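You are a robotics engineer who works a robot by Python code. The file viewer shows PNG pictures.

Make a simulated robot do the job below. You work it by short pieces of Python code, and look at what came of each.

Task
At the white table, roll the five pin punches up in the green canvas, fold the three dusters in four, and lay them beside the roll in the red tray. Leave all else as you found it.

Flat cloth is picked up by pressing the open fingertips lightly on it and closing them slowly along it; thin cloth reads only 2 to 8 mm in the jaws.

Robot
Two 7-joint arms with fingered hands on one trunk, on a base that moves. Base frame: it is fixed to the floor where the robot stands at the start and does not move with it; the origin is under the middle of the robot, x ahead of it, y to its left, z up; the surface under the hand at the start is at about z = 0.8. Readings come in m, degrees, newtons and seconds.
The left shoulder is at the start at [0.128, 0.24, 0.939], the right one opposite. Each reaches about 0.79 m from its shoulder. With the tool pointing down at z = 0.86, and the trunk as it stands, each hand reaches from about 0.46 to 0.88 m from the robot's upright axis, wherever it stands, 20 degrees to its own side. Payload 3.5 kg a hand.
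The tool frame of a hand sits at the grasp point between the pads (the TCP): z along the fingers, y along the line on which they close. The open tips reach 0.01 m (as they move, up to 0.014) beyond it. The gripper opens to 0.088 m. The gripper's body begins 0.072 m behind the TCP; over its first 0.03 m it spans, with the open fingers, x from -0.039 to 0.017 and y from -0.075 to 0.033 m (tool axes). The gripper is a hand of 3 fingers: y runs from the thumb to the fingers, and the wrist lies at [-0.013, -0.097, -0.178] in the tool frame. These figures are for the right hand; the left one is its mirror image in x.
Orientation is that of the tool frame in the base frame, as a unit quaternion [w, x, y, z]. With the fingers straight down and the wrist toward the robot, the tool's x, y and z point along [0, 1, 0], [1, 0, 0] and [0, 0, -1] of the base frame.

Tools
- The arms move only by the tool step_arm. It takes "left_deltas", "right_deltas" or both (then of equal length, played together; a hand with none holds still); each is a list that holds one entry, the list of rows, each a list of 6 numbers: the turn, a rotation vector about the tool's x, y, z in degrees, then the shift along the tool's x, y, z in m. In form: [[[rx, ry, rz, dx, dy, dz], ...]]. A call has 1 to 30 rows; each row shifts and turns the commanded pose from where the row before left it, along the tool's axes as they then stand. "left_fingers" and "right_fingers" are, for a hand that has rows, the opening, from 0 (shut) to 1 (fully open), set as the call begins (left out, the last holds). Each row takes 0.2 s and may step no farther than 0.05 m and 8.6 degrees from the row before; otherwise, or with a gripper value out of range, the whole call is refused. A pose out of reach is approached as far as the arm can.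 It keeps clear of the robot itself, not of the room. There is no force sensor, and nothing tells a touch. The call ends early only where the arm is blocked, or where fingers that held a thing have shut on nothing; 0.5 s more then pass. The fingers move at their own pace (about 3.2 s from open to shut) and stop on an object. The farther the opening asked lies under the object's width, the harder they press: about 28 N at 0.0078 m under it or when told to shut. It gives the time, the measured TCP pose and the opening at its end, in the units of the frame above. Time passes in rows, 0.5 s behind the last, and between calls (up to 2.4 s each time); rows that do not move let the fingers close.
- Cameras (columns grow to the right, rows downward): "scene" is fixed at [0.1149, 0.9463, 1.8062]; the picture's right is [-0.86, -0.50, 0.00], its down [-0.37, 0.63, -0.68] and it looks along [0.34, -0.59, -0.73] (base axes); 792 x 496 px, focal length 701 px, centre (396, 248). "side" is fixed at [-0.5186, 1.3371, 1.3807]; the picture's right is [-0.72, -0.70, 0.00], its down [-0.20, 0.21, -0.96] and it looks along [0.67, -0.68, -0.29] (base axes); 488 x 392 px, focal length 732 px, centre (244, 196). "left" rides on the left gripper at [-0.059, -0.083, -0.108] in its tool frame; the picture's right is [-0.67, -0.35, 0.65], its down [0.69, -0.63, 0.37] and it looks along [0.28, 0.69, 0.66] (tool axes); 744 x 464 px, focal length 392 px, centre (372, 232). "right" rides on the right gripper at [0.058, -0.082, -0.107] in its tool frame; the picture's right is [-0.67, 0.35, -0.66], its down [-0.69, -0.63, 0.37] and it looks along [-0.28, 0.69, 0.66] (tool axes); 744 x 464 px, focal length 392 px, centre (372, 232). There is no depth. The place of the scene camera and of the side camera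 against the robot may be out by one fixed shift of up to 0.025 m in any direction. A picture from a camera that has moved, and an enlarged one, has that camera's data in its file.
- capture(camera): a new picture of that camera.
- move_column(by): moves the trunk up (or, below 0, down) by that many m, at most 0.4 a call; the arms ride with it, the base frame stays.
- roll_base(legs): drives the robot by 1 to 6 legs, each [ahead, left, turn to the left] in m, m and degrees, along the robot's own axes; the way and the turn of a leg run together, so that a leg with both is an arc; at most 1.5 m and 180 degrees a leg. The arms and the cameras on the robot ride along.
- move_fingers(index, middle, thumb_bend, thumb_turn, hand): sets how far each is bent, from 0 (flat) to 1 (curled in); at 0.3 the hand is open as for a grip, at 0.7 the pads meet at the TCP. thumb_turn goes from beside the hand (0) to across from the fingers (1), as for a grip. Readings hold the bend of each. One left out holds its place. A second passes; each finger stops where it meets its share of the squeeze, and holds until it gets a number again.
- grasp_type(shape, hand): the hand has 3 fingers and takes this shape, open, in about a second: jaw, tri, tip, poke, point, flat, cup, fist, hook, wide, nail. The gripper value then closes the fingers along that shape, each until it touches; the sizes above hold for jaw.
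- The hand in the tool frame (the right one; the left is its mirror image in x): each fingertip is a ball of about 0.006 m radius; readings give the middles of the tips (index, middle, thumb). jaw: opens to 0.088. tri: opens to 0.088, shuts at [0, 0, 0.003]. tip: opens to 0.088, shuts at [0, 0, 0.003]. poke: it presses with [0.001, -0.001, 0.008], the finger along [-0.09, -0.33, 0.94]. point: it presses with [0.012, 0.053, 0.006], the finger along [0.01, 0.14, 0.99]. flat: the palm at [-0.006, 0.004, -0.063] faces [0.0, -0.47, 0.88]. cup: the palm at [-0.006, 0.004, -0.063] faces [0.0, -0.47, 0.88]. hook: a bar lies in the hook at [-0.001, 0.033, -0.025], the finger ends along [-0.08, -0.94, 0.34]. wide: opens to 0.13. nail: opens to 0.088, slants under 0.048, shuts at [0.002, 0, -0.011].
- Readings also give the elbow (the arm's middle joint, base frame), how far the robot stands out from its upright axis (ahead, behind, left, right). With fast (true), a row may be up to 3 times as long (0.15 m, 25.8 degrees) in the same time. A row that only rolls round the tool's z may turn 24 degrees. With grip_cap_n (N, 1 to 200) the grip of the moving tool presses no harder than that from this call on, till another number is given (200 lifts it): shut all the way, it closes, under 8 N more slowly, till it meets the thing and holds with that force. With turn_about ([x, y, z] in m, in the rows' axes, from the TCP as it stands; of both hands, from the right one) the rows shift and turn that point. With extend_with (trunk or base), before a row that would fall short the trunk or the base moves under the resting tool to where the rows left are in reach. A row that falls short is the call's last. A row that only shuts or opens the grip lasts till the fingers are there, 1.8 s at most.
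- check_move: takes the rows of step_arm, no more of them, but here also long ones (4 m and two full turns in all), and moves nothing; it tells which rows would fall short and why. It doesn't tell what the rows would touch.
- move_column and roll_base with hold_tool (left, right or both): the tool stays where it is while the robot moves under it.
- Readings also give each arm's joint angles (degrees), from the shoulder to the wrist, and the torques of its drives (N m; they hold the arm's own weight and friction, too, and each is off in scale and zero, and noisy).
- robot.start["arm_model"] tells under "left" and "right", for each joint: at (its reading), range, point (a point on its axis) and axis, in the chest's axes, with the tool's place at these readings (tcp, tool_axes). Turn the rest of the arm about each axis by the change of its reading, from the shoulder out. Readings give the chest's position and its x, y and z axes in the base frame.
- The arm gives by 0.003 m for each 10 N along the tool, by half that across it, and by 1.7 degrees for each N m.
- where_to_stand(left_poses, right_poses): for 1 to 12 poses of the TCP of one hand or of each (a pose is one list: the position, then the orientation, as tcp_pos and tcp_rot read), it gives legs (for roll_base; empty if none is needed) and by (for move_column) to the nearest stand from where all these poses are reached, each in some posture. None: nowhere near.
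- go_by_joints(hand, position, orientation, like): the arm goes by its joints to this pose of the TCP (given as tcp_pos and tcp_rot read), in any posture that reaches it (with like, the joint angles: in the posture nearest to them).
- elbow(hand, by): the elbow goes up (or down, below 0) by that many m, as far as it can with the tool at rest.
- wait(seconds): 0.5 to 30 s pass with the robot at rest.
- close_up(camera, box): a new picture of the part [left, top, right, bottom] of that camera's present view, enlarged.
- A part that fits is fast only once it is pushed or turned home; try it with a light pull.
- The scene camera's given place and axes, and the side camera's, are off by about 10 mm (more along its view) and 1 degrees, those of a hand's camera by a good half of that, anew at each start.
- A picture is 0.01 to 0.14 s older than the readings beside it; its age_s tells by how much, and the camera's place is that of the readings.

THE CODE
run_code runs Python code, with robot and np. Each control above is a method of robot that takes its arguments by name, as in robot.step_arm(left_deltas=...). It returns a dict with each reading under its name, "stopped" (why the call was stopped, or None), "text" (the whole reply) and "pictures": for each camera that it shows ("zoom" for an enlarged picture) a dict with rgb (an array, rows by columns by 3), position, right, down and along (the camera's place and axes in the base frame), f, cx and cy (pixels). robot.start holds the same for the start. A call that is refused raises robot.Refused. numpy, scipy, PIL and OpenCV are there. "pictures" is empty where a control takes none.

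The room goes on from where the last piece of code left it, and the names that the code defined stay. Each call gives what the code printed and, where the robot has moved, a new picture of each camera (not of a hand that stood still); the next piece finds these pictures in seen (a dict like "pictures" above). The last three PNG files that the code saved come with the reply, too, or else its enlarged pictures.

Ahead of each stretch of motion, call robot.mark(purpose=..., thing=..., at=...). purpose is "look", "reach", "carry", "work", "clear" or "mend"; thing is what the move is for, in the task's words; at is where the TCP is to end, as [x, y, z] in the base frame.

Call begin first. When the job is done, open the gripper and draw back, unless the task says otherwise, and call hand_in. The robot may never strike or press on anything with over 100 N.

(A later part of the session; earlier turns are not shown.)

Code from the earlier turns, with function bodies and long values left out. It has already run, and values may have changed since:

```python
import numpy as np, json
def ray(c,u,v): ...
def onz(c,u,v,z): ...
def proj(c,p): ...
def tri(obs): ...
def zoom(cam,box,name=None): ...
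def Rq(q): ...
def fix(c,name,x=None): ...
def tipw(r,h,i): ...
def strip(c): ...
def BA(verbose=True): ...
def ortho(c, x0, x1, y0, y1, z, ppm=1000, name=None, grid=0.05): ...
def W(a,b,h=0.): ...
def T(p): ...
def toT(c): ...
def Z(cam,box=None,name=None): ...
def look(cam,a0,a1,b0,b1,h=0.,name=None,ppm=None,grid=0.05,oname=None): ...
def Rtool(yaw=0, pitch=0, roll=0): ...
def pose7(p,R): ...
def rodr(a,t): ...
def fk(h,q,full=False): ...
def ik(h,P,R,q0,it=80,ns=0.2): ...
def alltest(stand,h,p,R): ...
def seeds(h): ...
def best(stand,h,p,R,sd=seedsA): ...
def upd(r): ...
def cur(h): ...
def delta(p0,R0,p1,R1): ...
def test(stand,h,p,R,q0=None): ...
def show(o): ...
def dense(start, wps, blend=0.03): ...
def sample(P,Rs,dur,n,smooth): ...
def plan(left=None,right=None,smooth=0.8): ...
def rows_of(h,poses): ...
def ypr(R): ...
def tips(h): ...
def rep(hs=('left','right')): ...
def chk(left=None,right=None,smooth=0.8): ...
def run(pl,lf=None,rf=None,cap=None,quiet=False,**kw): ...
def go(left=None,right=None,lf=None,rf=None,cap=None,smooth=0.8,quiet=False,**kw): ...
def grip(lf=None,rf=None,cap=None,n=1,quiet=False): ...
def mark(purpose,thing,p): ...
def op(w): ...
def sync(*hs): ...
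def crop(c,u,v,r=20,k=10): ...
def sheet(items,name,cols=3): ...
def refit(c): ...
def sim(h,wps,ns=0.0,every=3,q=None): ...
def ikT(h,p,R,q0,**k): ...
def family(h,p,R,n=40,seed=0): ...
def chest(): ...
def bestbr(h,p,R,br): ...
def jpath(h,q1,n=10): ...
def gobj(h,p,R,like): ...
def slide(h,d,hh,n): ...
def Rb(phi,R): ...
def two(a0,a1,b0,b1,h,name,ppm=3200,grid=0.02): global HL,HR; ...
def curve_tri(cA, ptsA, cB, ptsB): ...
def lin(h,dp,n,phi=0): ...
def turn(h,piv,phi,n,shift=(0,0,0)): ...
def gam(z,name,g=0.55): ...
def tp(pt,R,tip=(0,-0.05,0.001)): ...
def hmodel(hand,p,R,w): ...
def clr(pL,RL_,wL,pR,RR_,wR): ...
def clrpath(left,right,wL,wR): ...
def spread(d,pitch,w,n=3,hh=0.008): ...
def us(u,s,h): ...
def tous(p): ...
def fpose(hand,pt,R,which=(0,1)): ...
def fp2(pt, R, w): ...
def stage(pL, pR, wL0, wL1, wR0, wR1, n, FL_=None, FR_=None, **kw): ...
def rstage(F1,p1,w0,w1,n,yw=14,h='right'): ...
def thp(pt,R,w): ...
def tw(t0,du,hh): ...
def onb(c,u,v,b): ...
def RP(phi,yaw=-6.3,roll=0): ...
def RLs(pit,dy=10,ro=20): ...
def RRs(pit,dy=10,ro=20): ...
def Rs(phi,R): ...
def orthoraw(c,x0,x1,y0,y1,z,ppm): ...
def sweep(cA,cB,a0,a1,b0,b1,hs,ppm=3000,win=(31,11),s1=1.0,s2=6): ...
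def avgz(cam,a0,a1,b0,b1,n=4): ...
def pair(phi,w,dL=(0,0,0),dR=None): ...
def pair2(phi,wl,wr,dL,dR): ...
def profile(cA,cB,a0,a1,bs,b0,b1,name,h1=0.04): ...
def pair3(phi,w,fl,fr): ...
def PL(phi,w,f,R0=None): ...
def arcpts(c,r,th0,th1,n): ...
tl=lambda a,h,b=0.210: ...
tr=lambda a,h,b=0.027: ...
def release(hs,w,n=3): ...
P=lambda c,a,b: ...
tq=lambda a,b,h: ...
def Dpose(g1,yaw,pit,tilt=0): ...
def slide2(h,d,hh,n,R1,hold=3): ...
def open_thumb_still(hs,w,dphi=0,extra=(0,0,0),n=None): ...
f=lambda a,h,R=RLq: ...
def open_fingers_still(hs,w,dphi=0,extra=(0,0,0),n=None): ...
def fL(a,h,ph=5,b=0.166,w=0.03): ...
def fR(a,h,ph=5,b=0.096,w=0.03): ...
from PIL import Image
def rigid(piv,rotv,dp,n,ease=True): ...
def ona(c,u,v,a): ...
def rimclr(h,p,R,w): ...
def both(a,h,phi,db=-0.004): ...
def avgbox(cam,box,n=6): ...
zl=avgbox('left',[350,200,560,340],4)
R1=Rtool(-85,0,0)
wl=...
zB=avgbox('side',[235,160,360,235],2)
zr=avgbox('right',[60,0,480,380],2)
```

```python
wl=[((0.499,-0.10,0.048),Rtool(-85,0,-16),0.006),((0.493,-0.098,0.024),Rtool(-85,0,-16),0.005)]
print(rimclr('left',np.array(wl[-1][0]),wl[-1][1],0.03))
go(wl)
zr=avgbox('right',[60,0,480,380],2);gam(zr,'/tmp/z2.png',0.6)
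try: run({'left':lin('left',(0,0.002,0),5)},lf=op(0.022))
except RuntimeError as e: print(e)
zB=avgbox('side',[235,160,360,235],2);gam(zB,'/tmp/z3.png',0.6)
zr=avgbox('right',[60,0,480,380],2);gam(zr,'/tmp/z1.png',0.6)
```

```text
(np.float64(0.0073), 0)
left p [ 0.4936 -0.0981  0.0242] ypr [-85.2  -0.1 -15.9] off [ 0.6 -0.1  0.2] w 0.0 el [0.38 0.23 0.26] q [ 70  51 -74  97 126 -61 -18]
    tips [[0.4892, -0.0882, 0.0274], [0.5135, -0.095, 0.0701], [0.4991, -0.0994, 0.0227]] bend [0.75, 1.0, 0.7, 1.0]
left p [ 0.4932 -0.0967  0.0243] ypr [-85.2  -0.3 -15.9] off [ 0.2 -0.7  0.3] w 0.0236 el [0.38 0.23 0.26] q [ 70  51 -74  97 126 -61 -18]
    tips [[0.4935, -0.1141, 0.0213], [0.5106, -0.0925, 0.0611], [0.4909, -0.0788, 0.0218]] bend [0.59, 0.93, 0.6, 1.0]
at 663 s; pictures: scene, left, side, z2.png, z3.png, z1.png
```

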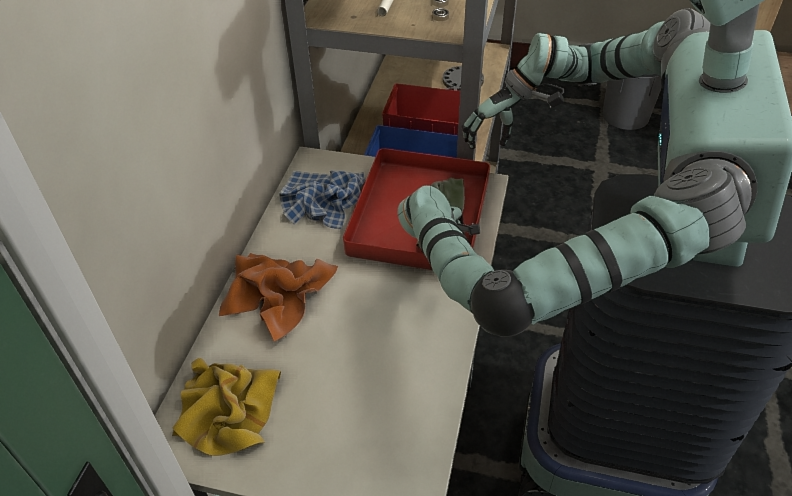

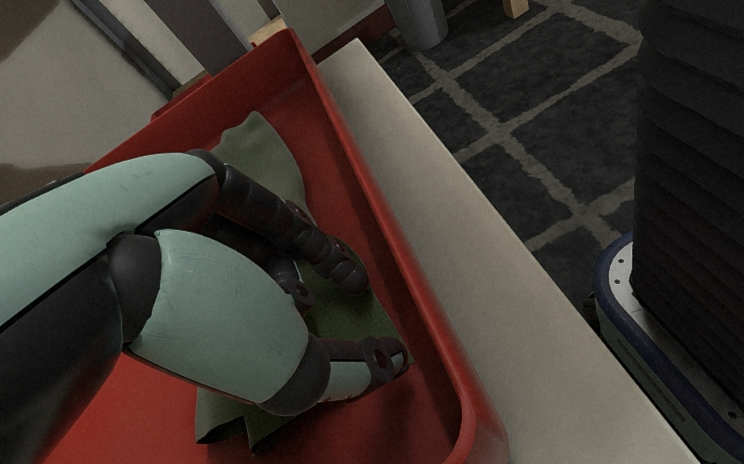

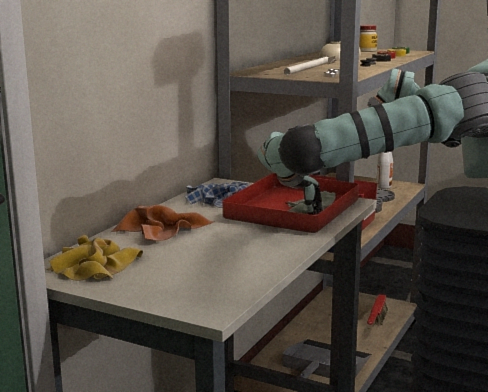

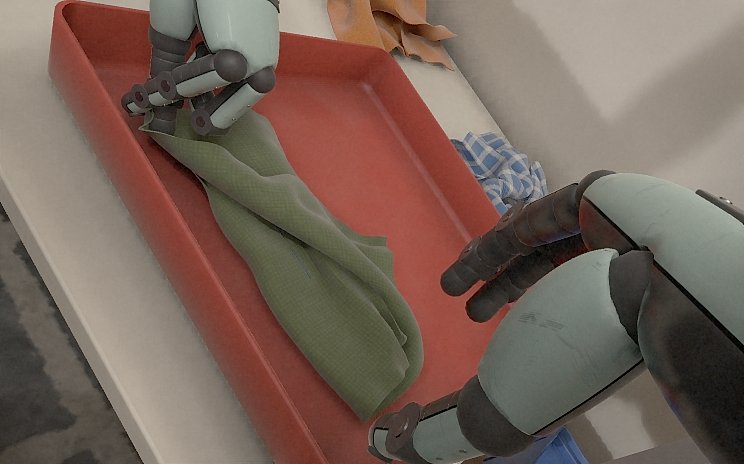

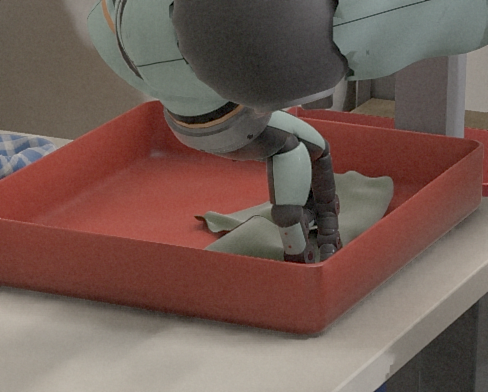

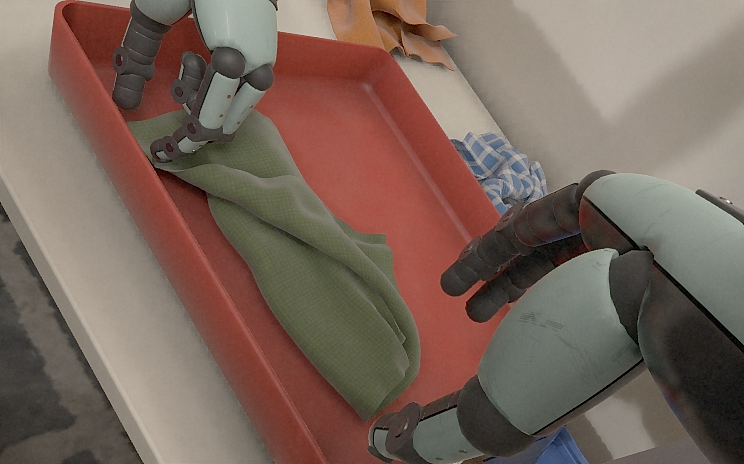

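```python
mark('reach','right corner of the canvas flap',(0.62,-0.2,0.0125))
go([((0.497,-0.097,0.05),Rtool(-85,0,-14),0.006),((0.55,-0.13,0.08),Rtool(-65,0,-5),0.015),((0.615,-0.18,0.062),Rtool(-45,0,0),0.012)])
zr=avgbox('right',[60,0,480,380],3);gam(zr,'/tmp/z2.png',0.6)
zl=avgbox('left',[240,0,744,464],3);gam(zl,'/tmp/z1.png',0.5)
a=ortho(zl,0.47,0.72,-0.34,-0.04,0.008,2700,None,0.02);b=ortho(zr,0.47,0.72,-0.34,-0.04,0.008,2700,None,0.02)
im=np.vstack([np.array(a),np.array(b)]);Image.fromarray((255*(im/255.)**0.8).astype('u1')).save('/tmp/o1.png')
```

```text
left p [ 0.6148 -0.1805  0.062 ] ypr [-45.1   0.1   0.1] off [-0.2 -0.5 -0. ] w 0.0232 el [0.43 0.15 0.31] q [ 86  38 -82  90  76 -52  50]
    tips [[0.6268, -0.1929, 0.0589], [0.6176, -0.1735, 0.1022], [0.602, -0.1677, 0.0593]] bend [0.59, 0.93, 0.6, 1.0]
at 667 s; pictures: scene, left, side, z2.png, z1.png, o1.png
```

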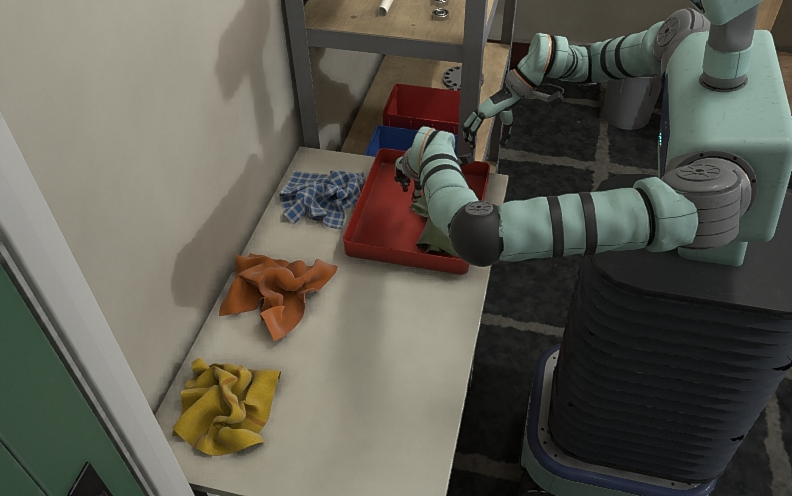

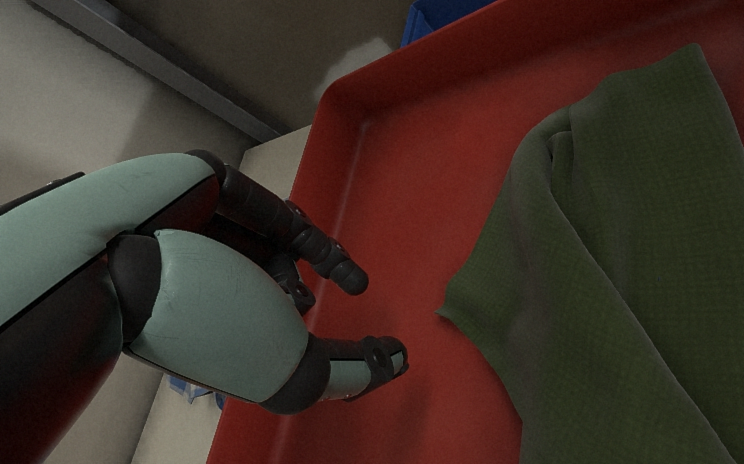

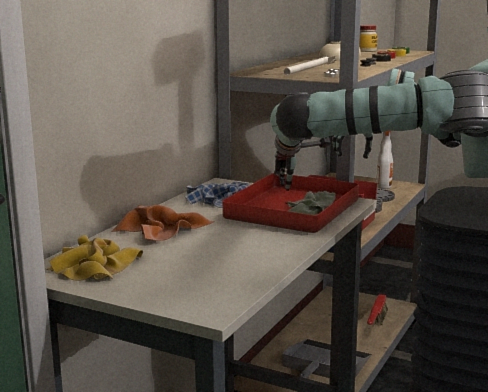

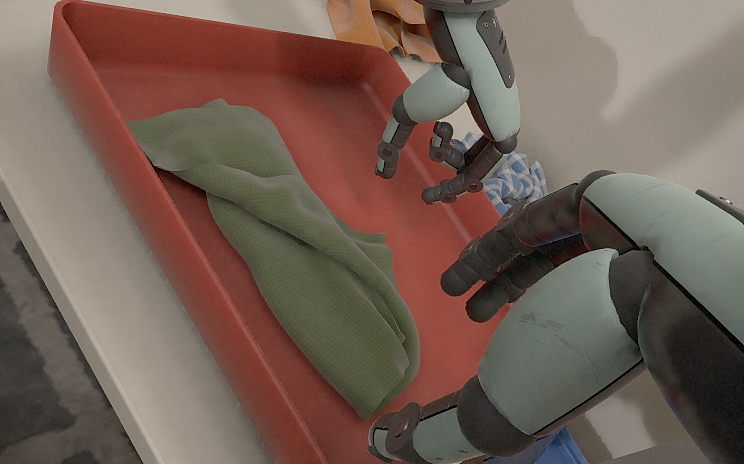

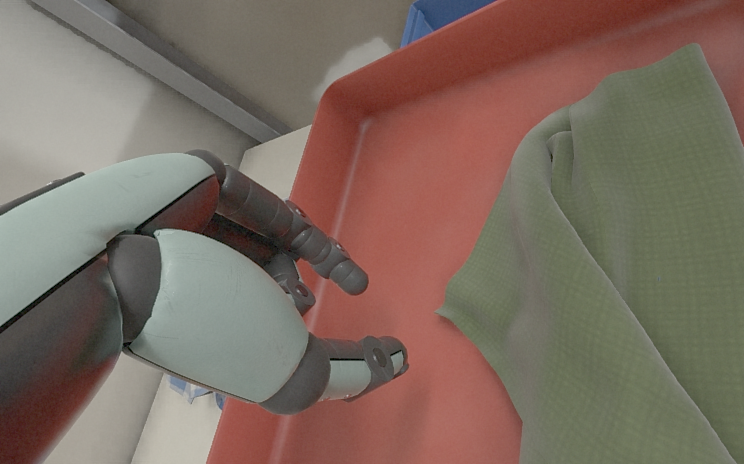

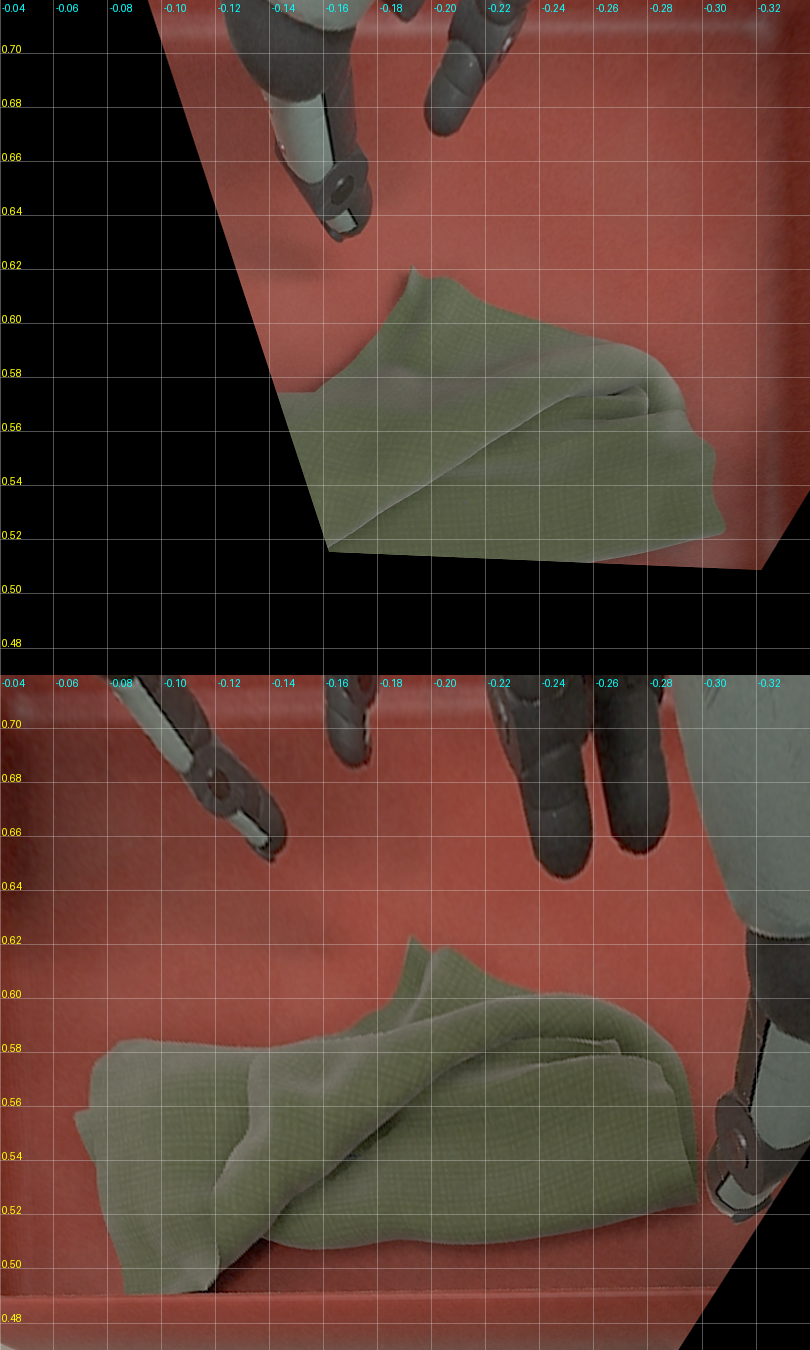

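```python
R1=Rtool(-10,-0.7,0)
wr=[((0.44,-0.42,0.15),Rtool(50,5,4),0.012)]
sim('right',wr,every=20)
wl=[((0.617,-0.203,0.045),Rtool(-15,-0.7,0),0.006),((0.616,-0.206,0.028),R1,0.004),((0.616,-0.206,0.0123),R1,0.003)]
sim('left',wl+[((0.56,-0.25,0.09),Rtool(-15,0,0),0.02),((0.497,-0.278,0.03),Rb(18,Rtool(-20,0,0)),0.02)],every=6)
chk(wl,wr)
print(clr(np.array((0.497,-0.278,0.03)),Rb(18,Rtool(-20,0,0)),0.02,np.array(wr[0][0]),wr[0][1],0.052))
```

```text
0 [ 0.48 -0.29  0.13] err 0.000 m 5 [  38   46  -26  139   77 -108   77] el [ 0.3  -0.59  0.16] wr [ 0.39 -0.36  0.3 ]
13 [ 0.44 -0.42  0.15] err 0.000 m 11 [ 13  60   9 133 111 -93  22] el [ 0.18 -0.67  0.18] wr [ 0.39 -0.52  0.32]
0 [ 0.62 -0.18  0.06] err 0.000 m 55 [ 86  38 -82  89  76 -53  52] el [0.43 0.14 0.31] wr [ 0.55 -0.11  0.24]
6 [ 0.62 -0.2   0.04] err 0.000 m 50 [ 86  27 -84  86  66 -75  97] el [0.44 0.09 0.29] wr [ 0.53 -0.17  0.22]
12 [ 0.62 -0.21  0.02] err 0.000 m 48 [ 85  25 -85  83  64 -76 102] el [0.43 0.08 0.28] wr [ 0.52 -0.18  0.2 ]
18 [ 0.58 -0.24  0.07] err 0.000 m 48 [ 90  25 -83  93  70 -84 107] el [0.44 0.08 0.3 ] wr [ 0.49 -0.2   0.25]
24 [ 0.5  -0.28  0.03] err 0.000 m 42 [ 87  19 -82  90  83 -81 100] el [0.44 0.05 0.28] wr [ 0.47 -0.23  0.23]
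25 [ 0.5  -0.28  0.03] err 0.000 m 41 [ 87  18 -82  89  84 -81  99] el [0.44 0.05 0.28] wr [ 0.47 -0.23  0.23]
16 rows: every row is in reach
left fingertips at the last pose, as now bent (base frame): [[0.666, -0.025, 0.809], [0.646, -0.02, 0.852], [0.631, -0.028, 0.81]]
right fingertips at the last pose, as now bent (base frame): [[0.548, -0.249, 0.95], [0.562, -0.255, 0.949], [0.527, -0.31, 0.944]]
(np.float64(0.056), 12, 5)
at 667 s; pictures: scene, side
```

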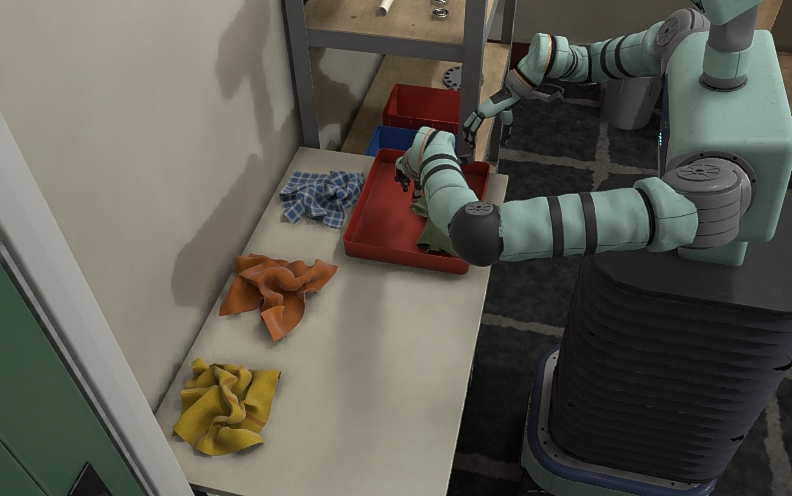

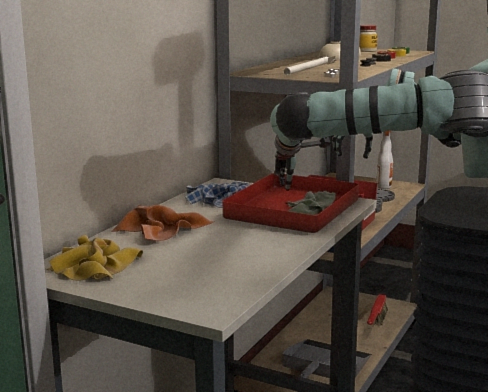

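```python
def postclr(h,p,R,w):
    P,r=hmodel(h,p,R,w);lo=np.array([0.508,-1.3,-1]);hi=np.array([0.92,-0.358,1])
    return round(min(np.linalg.norm(q-np.clip(q,lo,hi))-rr for q,rr in zip(P,r)),3)
wr=[((0.445,-0.335,0.14),Rtool(36,5,4),0.012),((0.43,-0.42,0.15),Rtool(48,5,4),0.012)]
print([postclr('right',*x,0.052) for x in plan(right=wr)['right']])
chk(wl,wr)
r=upd(robot.grasp_type(shape='jaw',hand='left'))
go(wl,wr,lf=op(0.026))
zl=avgbox('left',[240,100,600,464],2);gam(zl,'/tmp/z1.png',0.5)
```

```text
[np.float64(0.03), np.float64(0.029), np.float64(0.03), np.float64(0.032), np.float64(0.031), np.float64(0.03), np.float64(0.027), np.float64(0.023), np.float64(0.022), np.float64(0.023), np.float64(0.026), np.float64(0.029), np.float64(0.031), np.float64(0.032)]
16 rows: every row is in reach
left fingertips at the last pose, as now bent (base frame): [[0.666, -0.025, 0.809], [0.646, -0.02, 0.852], [0.631, -0.028, 0.81]]
right fingertips at the last pose, as now bent (base frame): [[0.54, -0.252, 0.95], [0.554, -0.258, 0.949], [0.516, -0.313, 0.944]]
left p [ 0.6163 -0.2073  0.0137] ypr [-10.2  -0.5   0.2] off [ 0.3 -1.3  1.4] w 0.0262 el [0.43 0.08 0.28] q [ 84  25 -85  84  63 -76 102]
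    tips [[0.6326, -0.2158, 0.0104], [0.6371, -0.202, 0.0107], [0.598, -0.2043, 0.0117]] bend [0.59, 0.58, 0.58, 1.0]
right p [ 0.4305 -0.42    0.1503] ypr [48.1  4.8  4. ] off [0.5 0.  0.3] w 0.0524 el [ 0.17 -0.67  0.19] q [ 10  61  11 136 110 -93  25]
    tips [[0.448, -0.3921, 0.1504], [0.46, -0.4022, 0.1491], [0.4082, -0.4444, 0.1447]] bend [0.46, 0.46, 0.46, 1.0]
at 672 s; pictures: scene, right, left, side, z1.png
```

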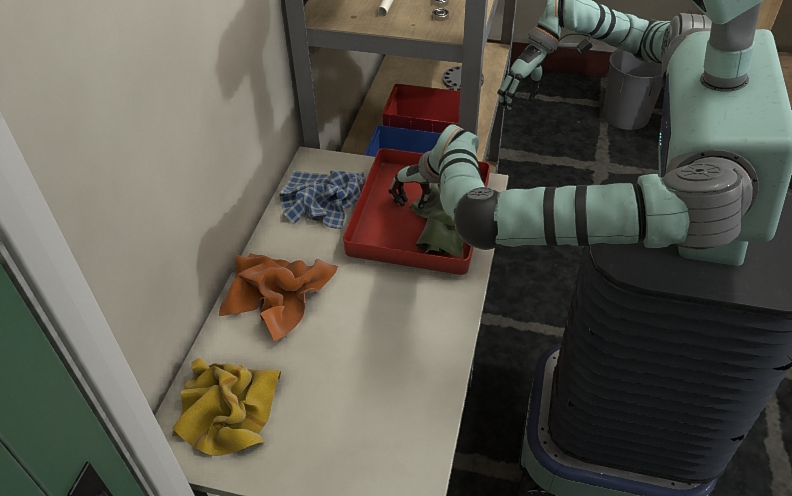

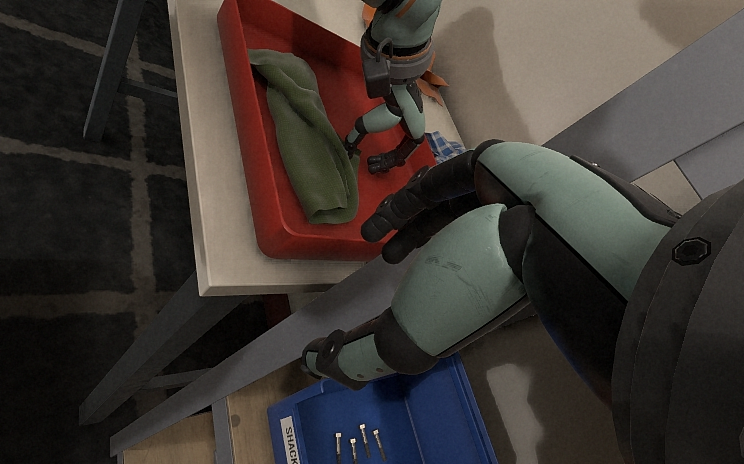

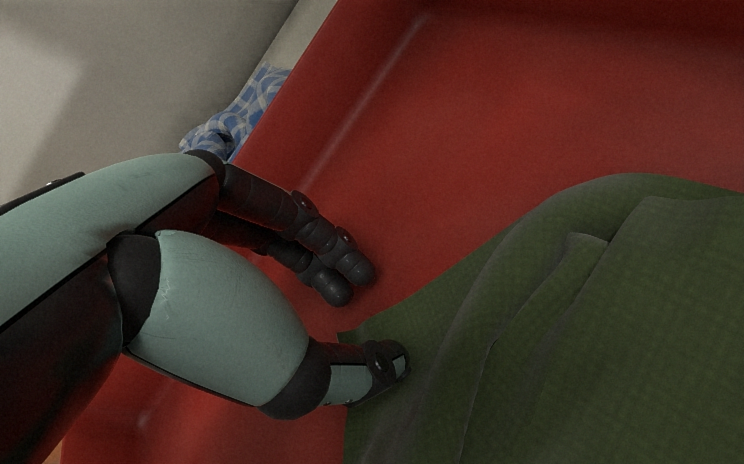

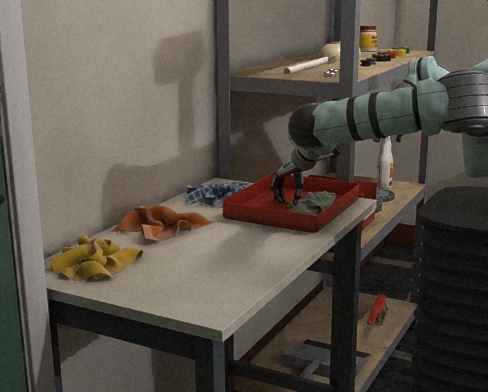

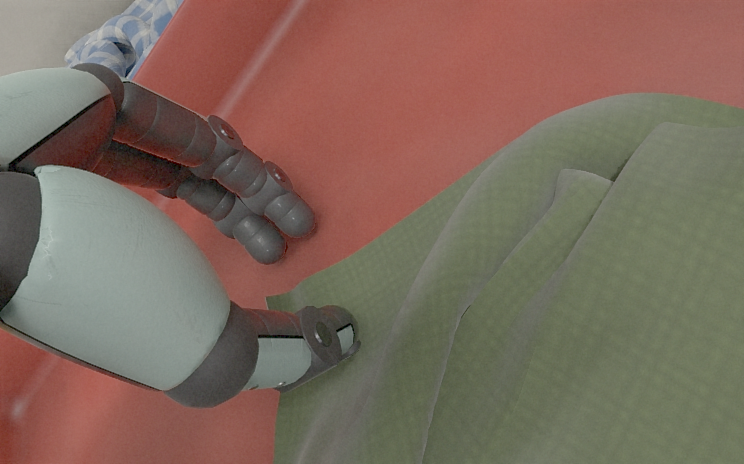

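```python
run({'left':slide2('left',-0.012,0.0127,5,R1)},lf=0,cap=7)
mark('work','outer flap of the canvas',(0.498,-0.28,0.03))
wl=[((0.598,-0.21,0.035),Rtool(-10,0,0),0.005),((0.575,-0.228,0.068),Rtool(-12,0,0),0.008),((0.54,-0.255,0.078),Rtool(-15,0,0),0.008)]
go(wl)
zr=avgbox('right',[200,0,460,260],2);gam(zr,'/tmp/z2.png',0.6)
zB=avgbox('side',[255,160,360,235],2);gam(zB,'/tmp/z3.png',0.6)
```

```text
left p [ 0.6039 -0.2048  0.0139] ypr [-10.2  -0.6   0.2] off [-0.2 -0.9  1.2] w 0.0 el [0.43 0.09 0.27] q [ 84  26 -85  87  63 -78 105]
    tips [[0.6037, -0.2093, 0.0109], [0.6038, -0.1962, 0.0112], [0.6002, -0.2032, 0.0103]] bend [0.7, 0.72, 0.7, 1.0]
left p [ 0.5394 -0.2565  0.0783] ypr [-14.9   0.1   0.1] off [-0.6 -1.5  0.3] w 0.0 el [0.44 0.06 0.31] q [ 92  23 -84  99  72 -90 115]
    tips [[0.5375, -0.2619, 0.0746], [0.54, -0.2478, 0.0756], [0.5358, -0.2543, 0.0744]] bend [0.71, 0.72, 0.7, 1.0]
at 678 s; pictures: scene, left, side, z2.png, z3.png
```

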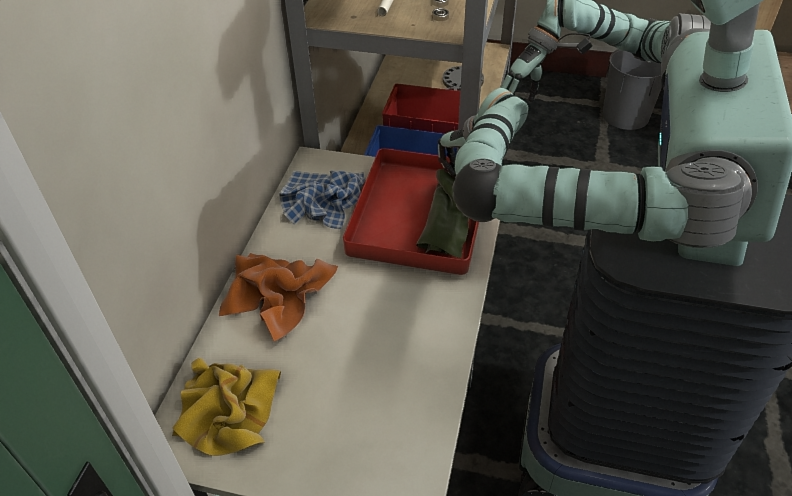

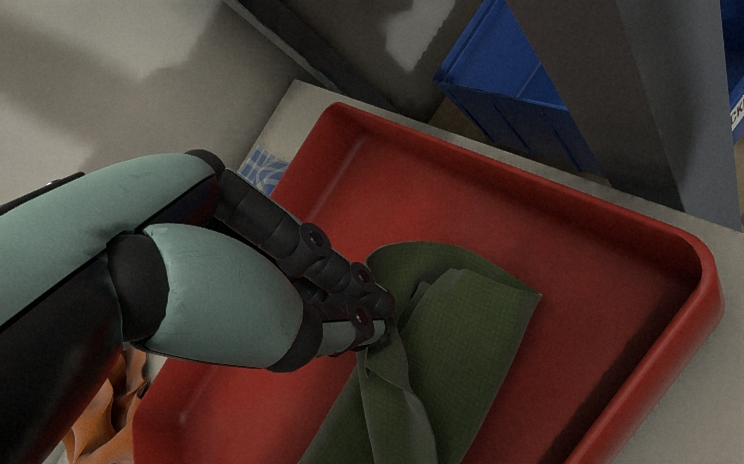

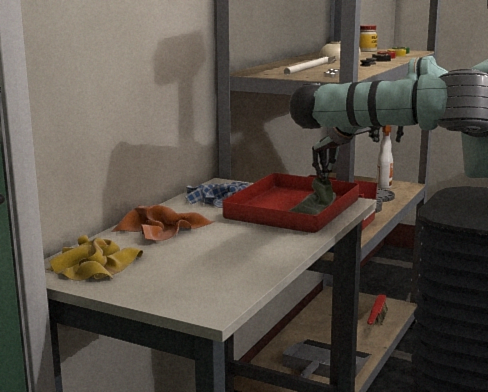

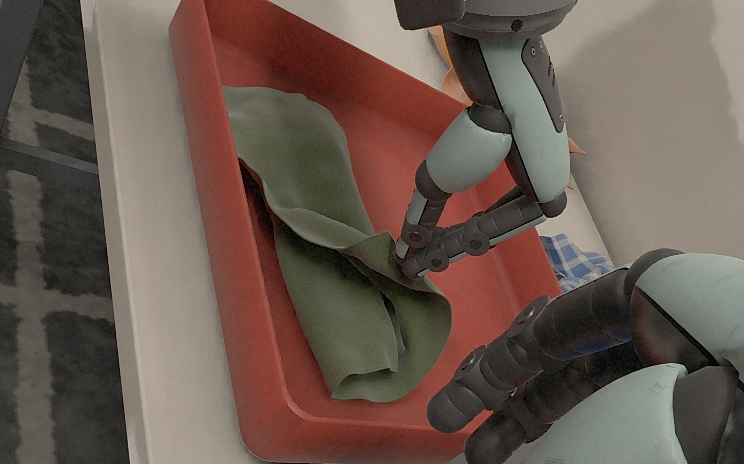

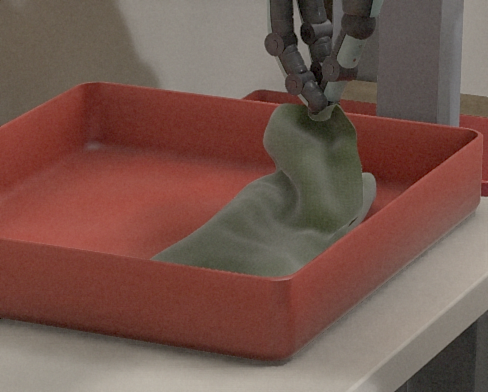

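```python
R2=Rb(15,Rtool(-22,0,0))
wl=[((0.512,-0.278,0.062),Rb(8,Rtool(-20,0,0)),0.007),((0.498,-0.287,0.04),R2,0.006),((0.497,-0.287,0.027),R2,0.004)]
print([(rimclr('left',*x,0.0)[0],rimclr('left',*x,0.02)[0],postclr('left',*x,0.02)) for x in plan(wl)['left'][-5:]],clrpath(wl,None,0.0,0.052))
go(wl)
zr=avgbox('right',[200,0,460,260],2);gam(zr,'/tmp/z2.png',0.6)
zB=avgbox('side',[255,160,360,235],2);gam(zB,'/tmp/z3.png',0.6)
zs=avgbox('scene',[400,160,500,270],2);gam(zs,'/tmp/z1.png',0.55)
```

```text
[(np.float64(0.0091), np.float64(0.0001), np.float64(0.044)), (np.float64(0.0085), np.float64(-0.0005), np.float64(0.044)), (np.float64(0.0082), np.float64(-0.0008), np.float64(0.044)), (np.float64(0.0079), np.float64(-0.001), np.float64(0.044)), (np.float64(0.0078), np.float64(-0.0011), np.float64(0.044))] (np.float64(0.051), 12, 5)
left p [ 0.497  -0.2874  0.027 ] ypr [-22.7 -13.8  -5.7] off [-0.  -0.4 -0. ] w 0.0 el [0.43 0.04 0.28] q [ 86  17 -82  90  79 -81 100]
    tips [[0.4936, -0.2925, 0.0241], [0.4965, -0.2781, 0.0242], [0.4928, -0.2847, 0.0241]] bend [0.71, 0.72, 0.7, 1.0]
at 682 s; pictures: scene, left, side, z2.png, z3.png, z1.png
```

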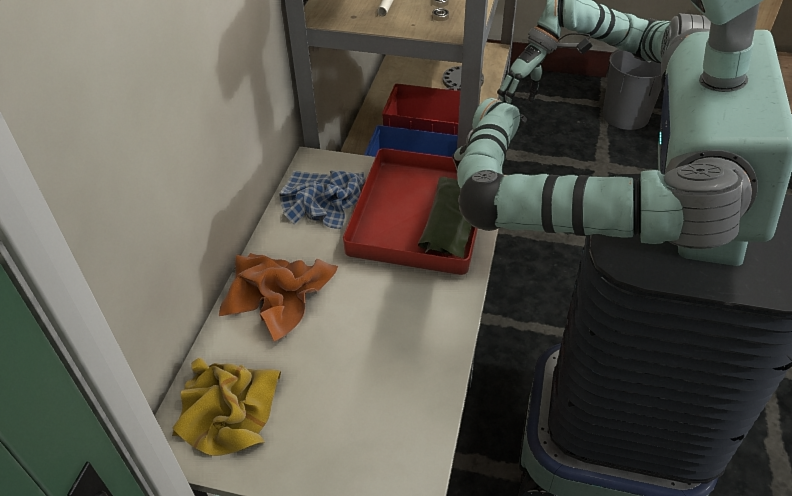

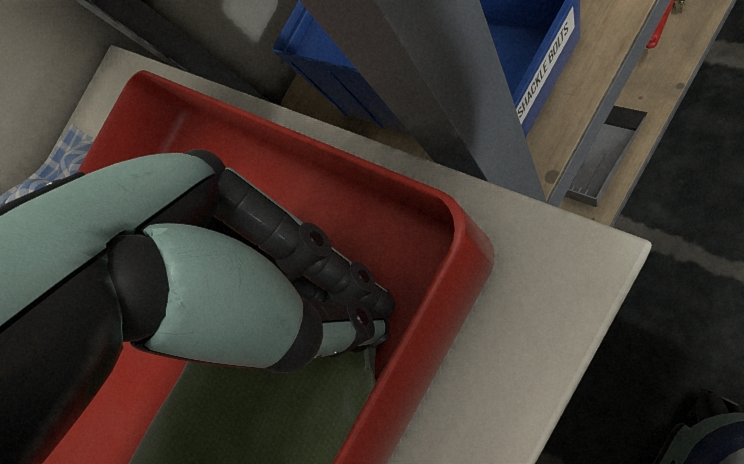

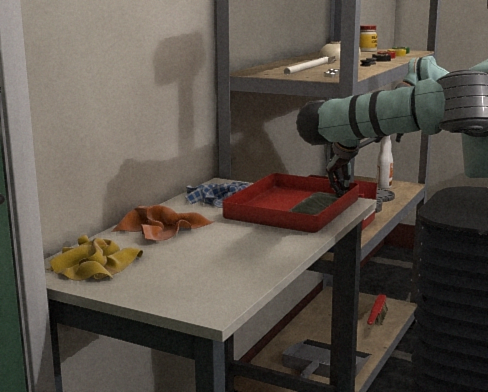

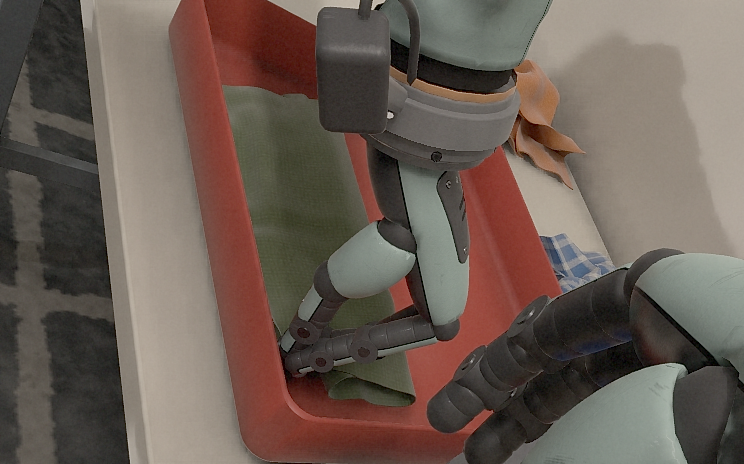

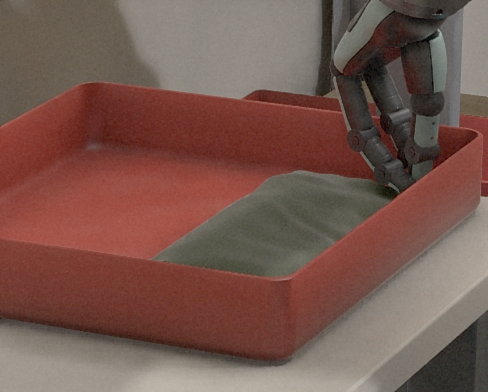

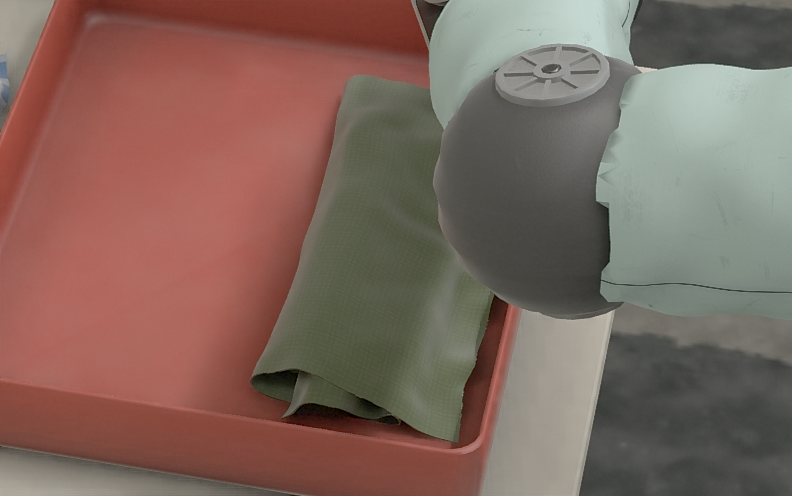

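```python
mark('clear','canvas roll',(0.54,-0.2,0.10))
open_thumb_still(['left'],0.018,0,(0,0,0.001))
wl=[((0.51,-0.288,0.06),R2,0.007),((0.545,-0.2,0.10),Rtool(-45,0,0),0.015)]
go(wl)
zr=avgbox('right',[200,0,460,260],3);gam(zr,'/tmp/z2.png',0.6)
zB=avgbox('side',[275,170,355,230],3);gam(zB,'/tmp/z3.png',0.6)
zl=avgbox('left',[240,0,744,464],3);zs=avgbox('scene',[400,160,500,270],3)
a=ortho(zl,0.46,0.61,-0.34,-0.05,0.014,2800,None,0.02);b=ortho(zr,0.46,0.61,-0.34,-0.05,0.014,2800,None,0.02);c=ortho(zs,0.46,0.61,-0.34,-0.05,0.014,2800,None,0.02)
im=np.vstack([np.array(a),np.array(b),np.array(c)]);Image.fromarray((255*(im/255.)**0.8).astype('u1')).save('/tmp/o1.png')
```

```text
left p [ 0.5045 -0.2916  0.026 ] ypr [-22.7 -14.   -5.7] off [-0.6 -1.3  0.2] w 0.016 el [0.43 0.04 0.27] q [ 86  16 -82  88  80 -80  98]
    tips [[0.5143, -0.3024, 0.0194], [0.5185, -0.2885, 0.0183], [0.4897, -0.2859, 0.0267]] bend [0.61, 0.62, 0.62, 1.0]
left p [ 0.5442 -0.201   0.1004] ypr [-45.1   0.2   0.1] off [-0.8 -1.   0.4] w 0.0167 el [0.43 0.16 0.3 ] q [ 84  40 -75 108  73 -69  67]
    tips [[0.5503, -0.2153, 0.0966], [0.5616, -0.2051, 0.0963], [0.5332, -0.1901, 0.0971]] bend [0.61, 0.62, 0.62, 1.0]
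at 686 s; pictures: scene, left, side, z2.png, z3.png, o1.png
```

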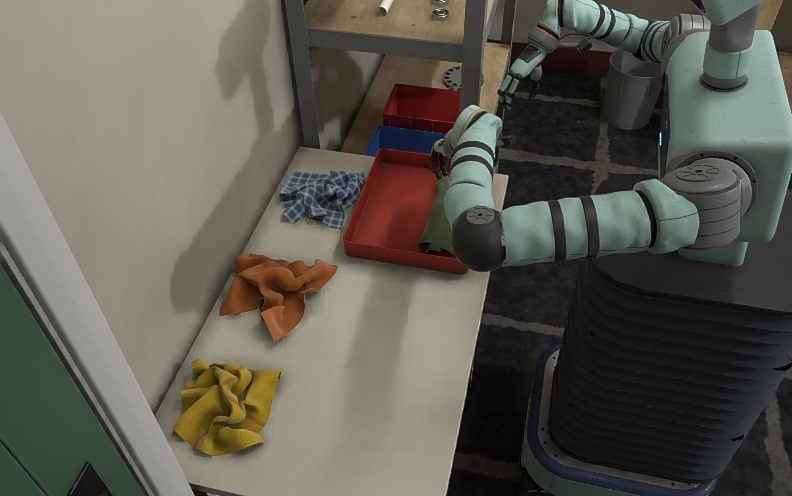

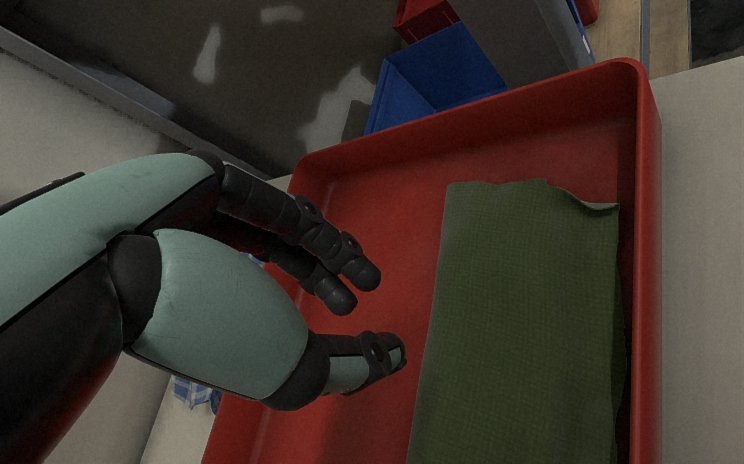

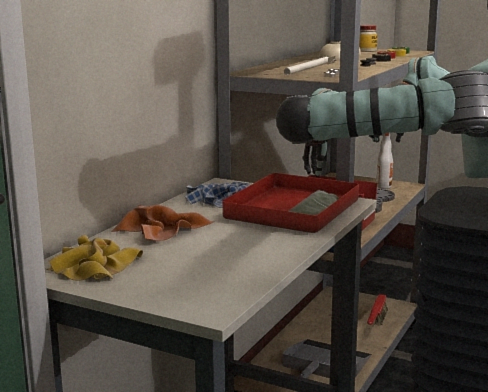

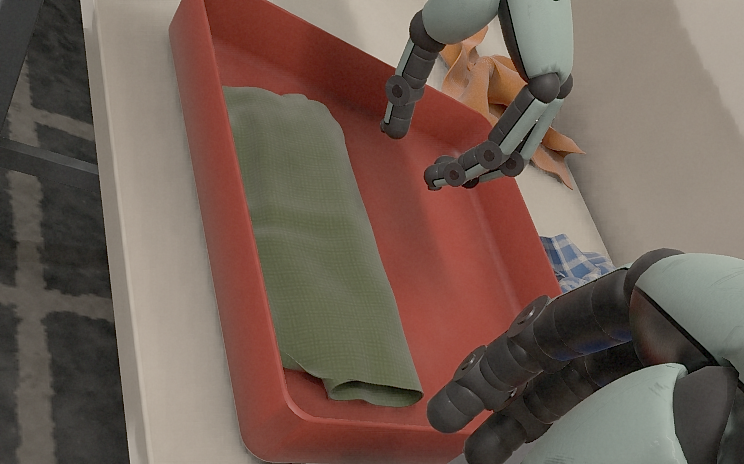

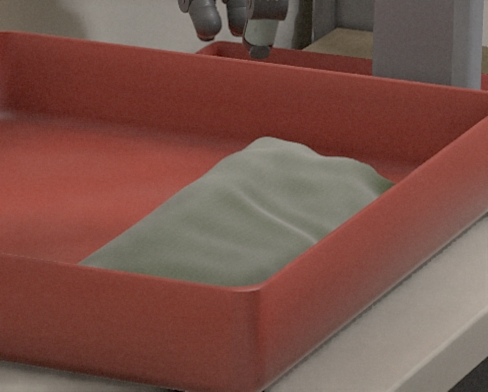

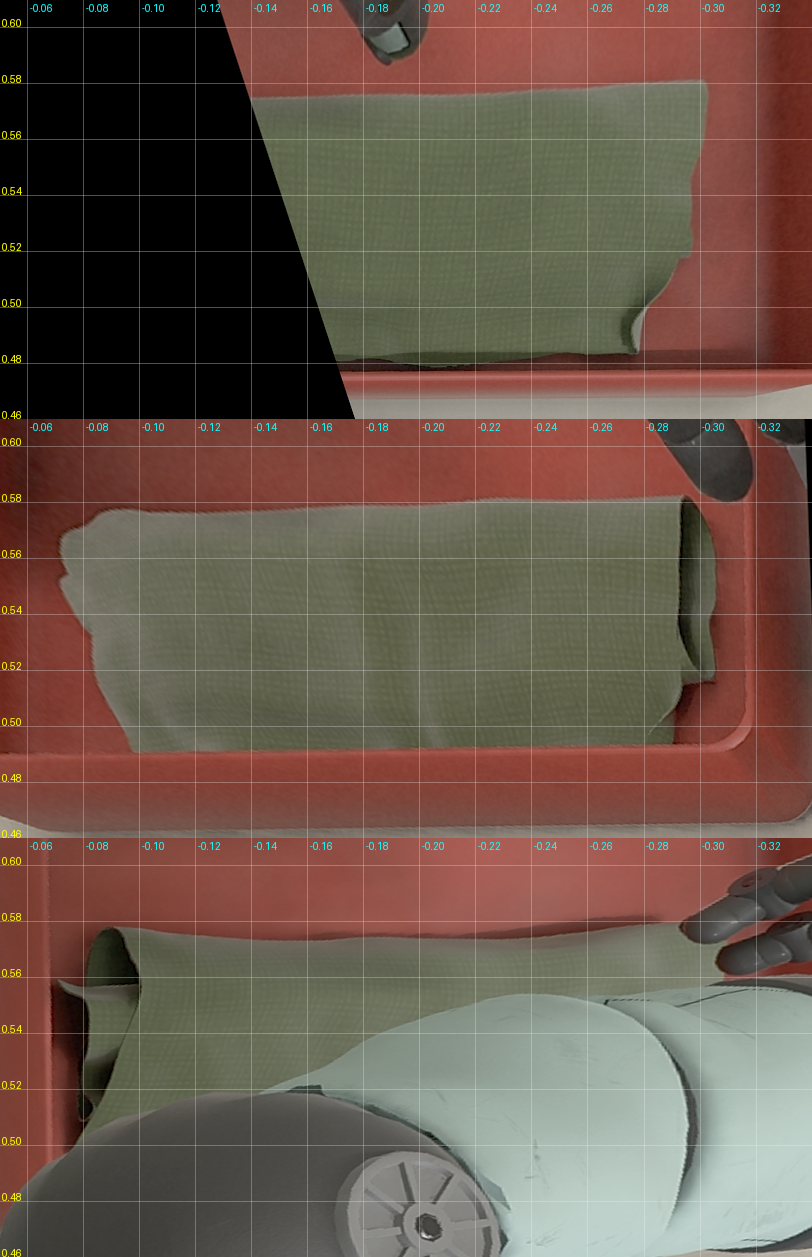

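```python
R0=Rtool(-4,-0.7,0)
w0=0.077
p0=fp2((0.586,-0.19,0.0145),Rb(-1.5,R0),w0)
print(np.round(p0,4),np.round(np.array(p0)+Rb(-1.5,R0)@[0,-w0/2-0.0062,0.003],4),rimclr('left',np.array(p0),Rb(-1.5,R0),w0))
wl=[((p0[0]+0.002,-0.19,0.065),Rtool(-12,-0.7,0),0.006),((p0[0],p0[1],0.04),Rb(-1.5,R0),0.006),(p0,Rb(-1.5,R0),0.004)]
chk(wl)
mark('work','canvas roll',p0)
go(wl,lf=op(w0))
zr=avgbox('right',[200,0,460,260],2);gam(zr,'/tmp/z2.png',0.6)
```

```text
[ 0.5421 -0.1869  0.0171] [ 0.4975 -0.1838  0.0135] (np.float64(0.0094), 1)
18 rows: every row is in reach
left fingertips at the last pose, as now bent (base frame): [[0.589, -0.031, 0.813], [0.585, -0.017, 0.813], [0.557, -0.032, 0.814]]
left p [ 0.5411 -0.188   0.0173] ypr [-4.1  1.  -0.1] off [-0.9 -1.1  0.2] w 0.0783 el [0.43 0.11 0.25] q [ 79  29 -83 104  62 -97 125]
    tips [[0.5846, -0.1962, 0.0143], [0.5858, -0.1831, 0.0139], [0.4964, -0.185, 0.0132]] bend [0.35, 0.35, 0.33, 0.98]
at 690 s; pictures: scene, left, side, z2.png
```

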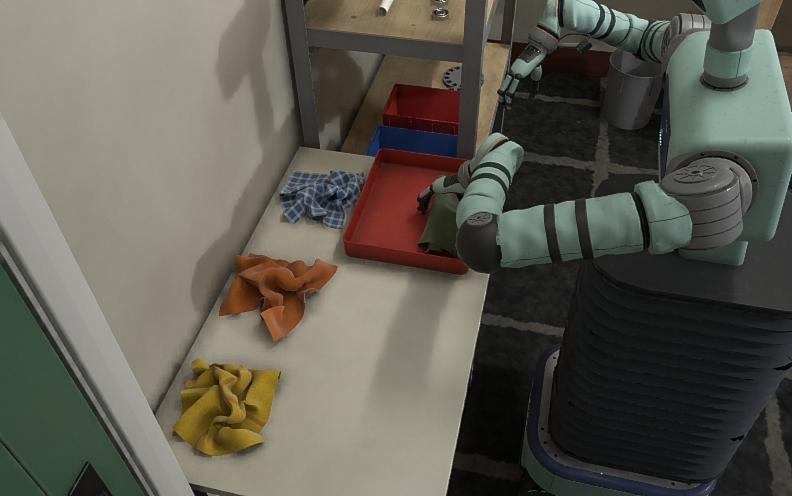

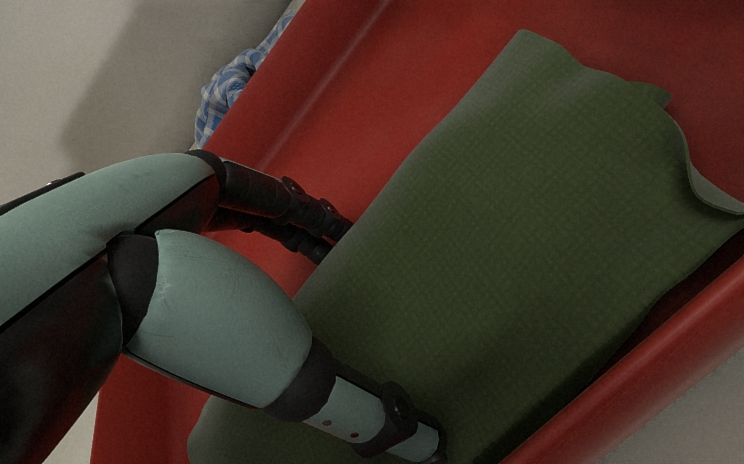

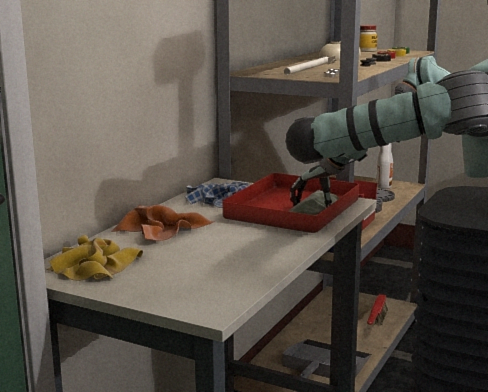

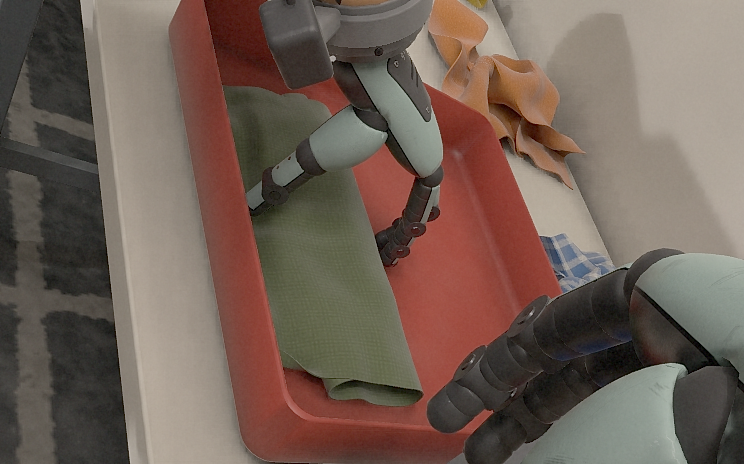

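```python
def fing_path(seq,b=-0.19):
    return [(np.array(fp2((a,b,h),Rb(ph,R0),w)),Rb(ph,R0)) for a,h,w,ph in seq]
seq=[(0.584,0.0145,0.073,-1.5),(0.582,0.0145,0.068,-1),(0.58,0.0145,0.0625,1.5),(0.579,0.0145,0.057,4.5),(0.579,0.0145,0.052,7.5),(0.579,0.0145,0.047,10.5),(0.579,0.0145,0.045,12),(0.579,0.0145,0.045,12)]
run({'left':fing_path(seq)},lf=op(0.045),cap=20)
zr=avgbox('right',[200,0,460,260],2);gam(zr,'/tmp/z2.png',0.6)
zB=avgbox('side',[275,170,355,230],2);gam(zB,'/tmp/z3.png',0.6)
zs=avgbox('scene',[400,160,500,270],2);gam(zs,'/tmp/z1.png',0.55)
```

```text
left p [ 0.5516 -0.1893  0.0243] ypr [ -4.1 -12.6  -0.7] off [-0.9 -1.3  0.5] w 0.0327 el [0.43 0.11 0.27] q [ 82  28 -79  94  79 -92 111]
    tips [[0.5722, -0.1955, 0.0154], [0.5716, -0.1809, 0.0172], [0.5273, -0.1878, 0.0264]] bend [0.55, 0.56, 0.55, 1.0]
at 693 s; pictures: scene, left, side, z2.png, z3.png, z1.png
```

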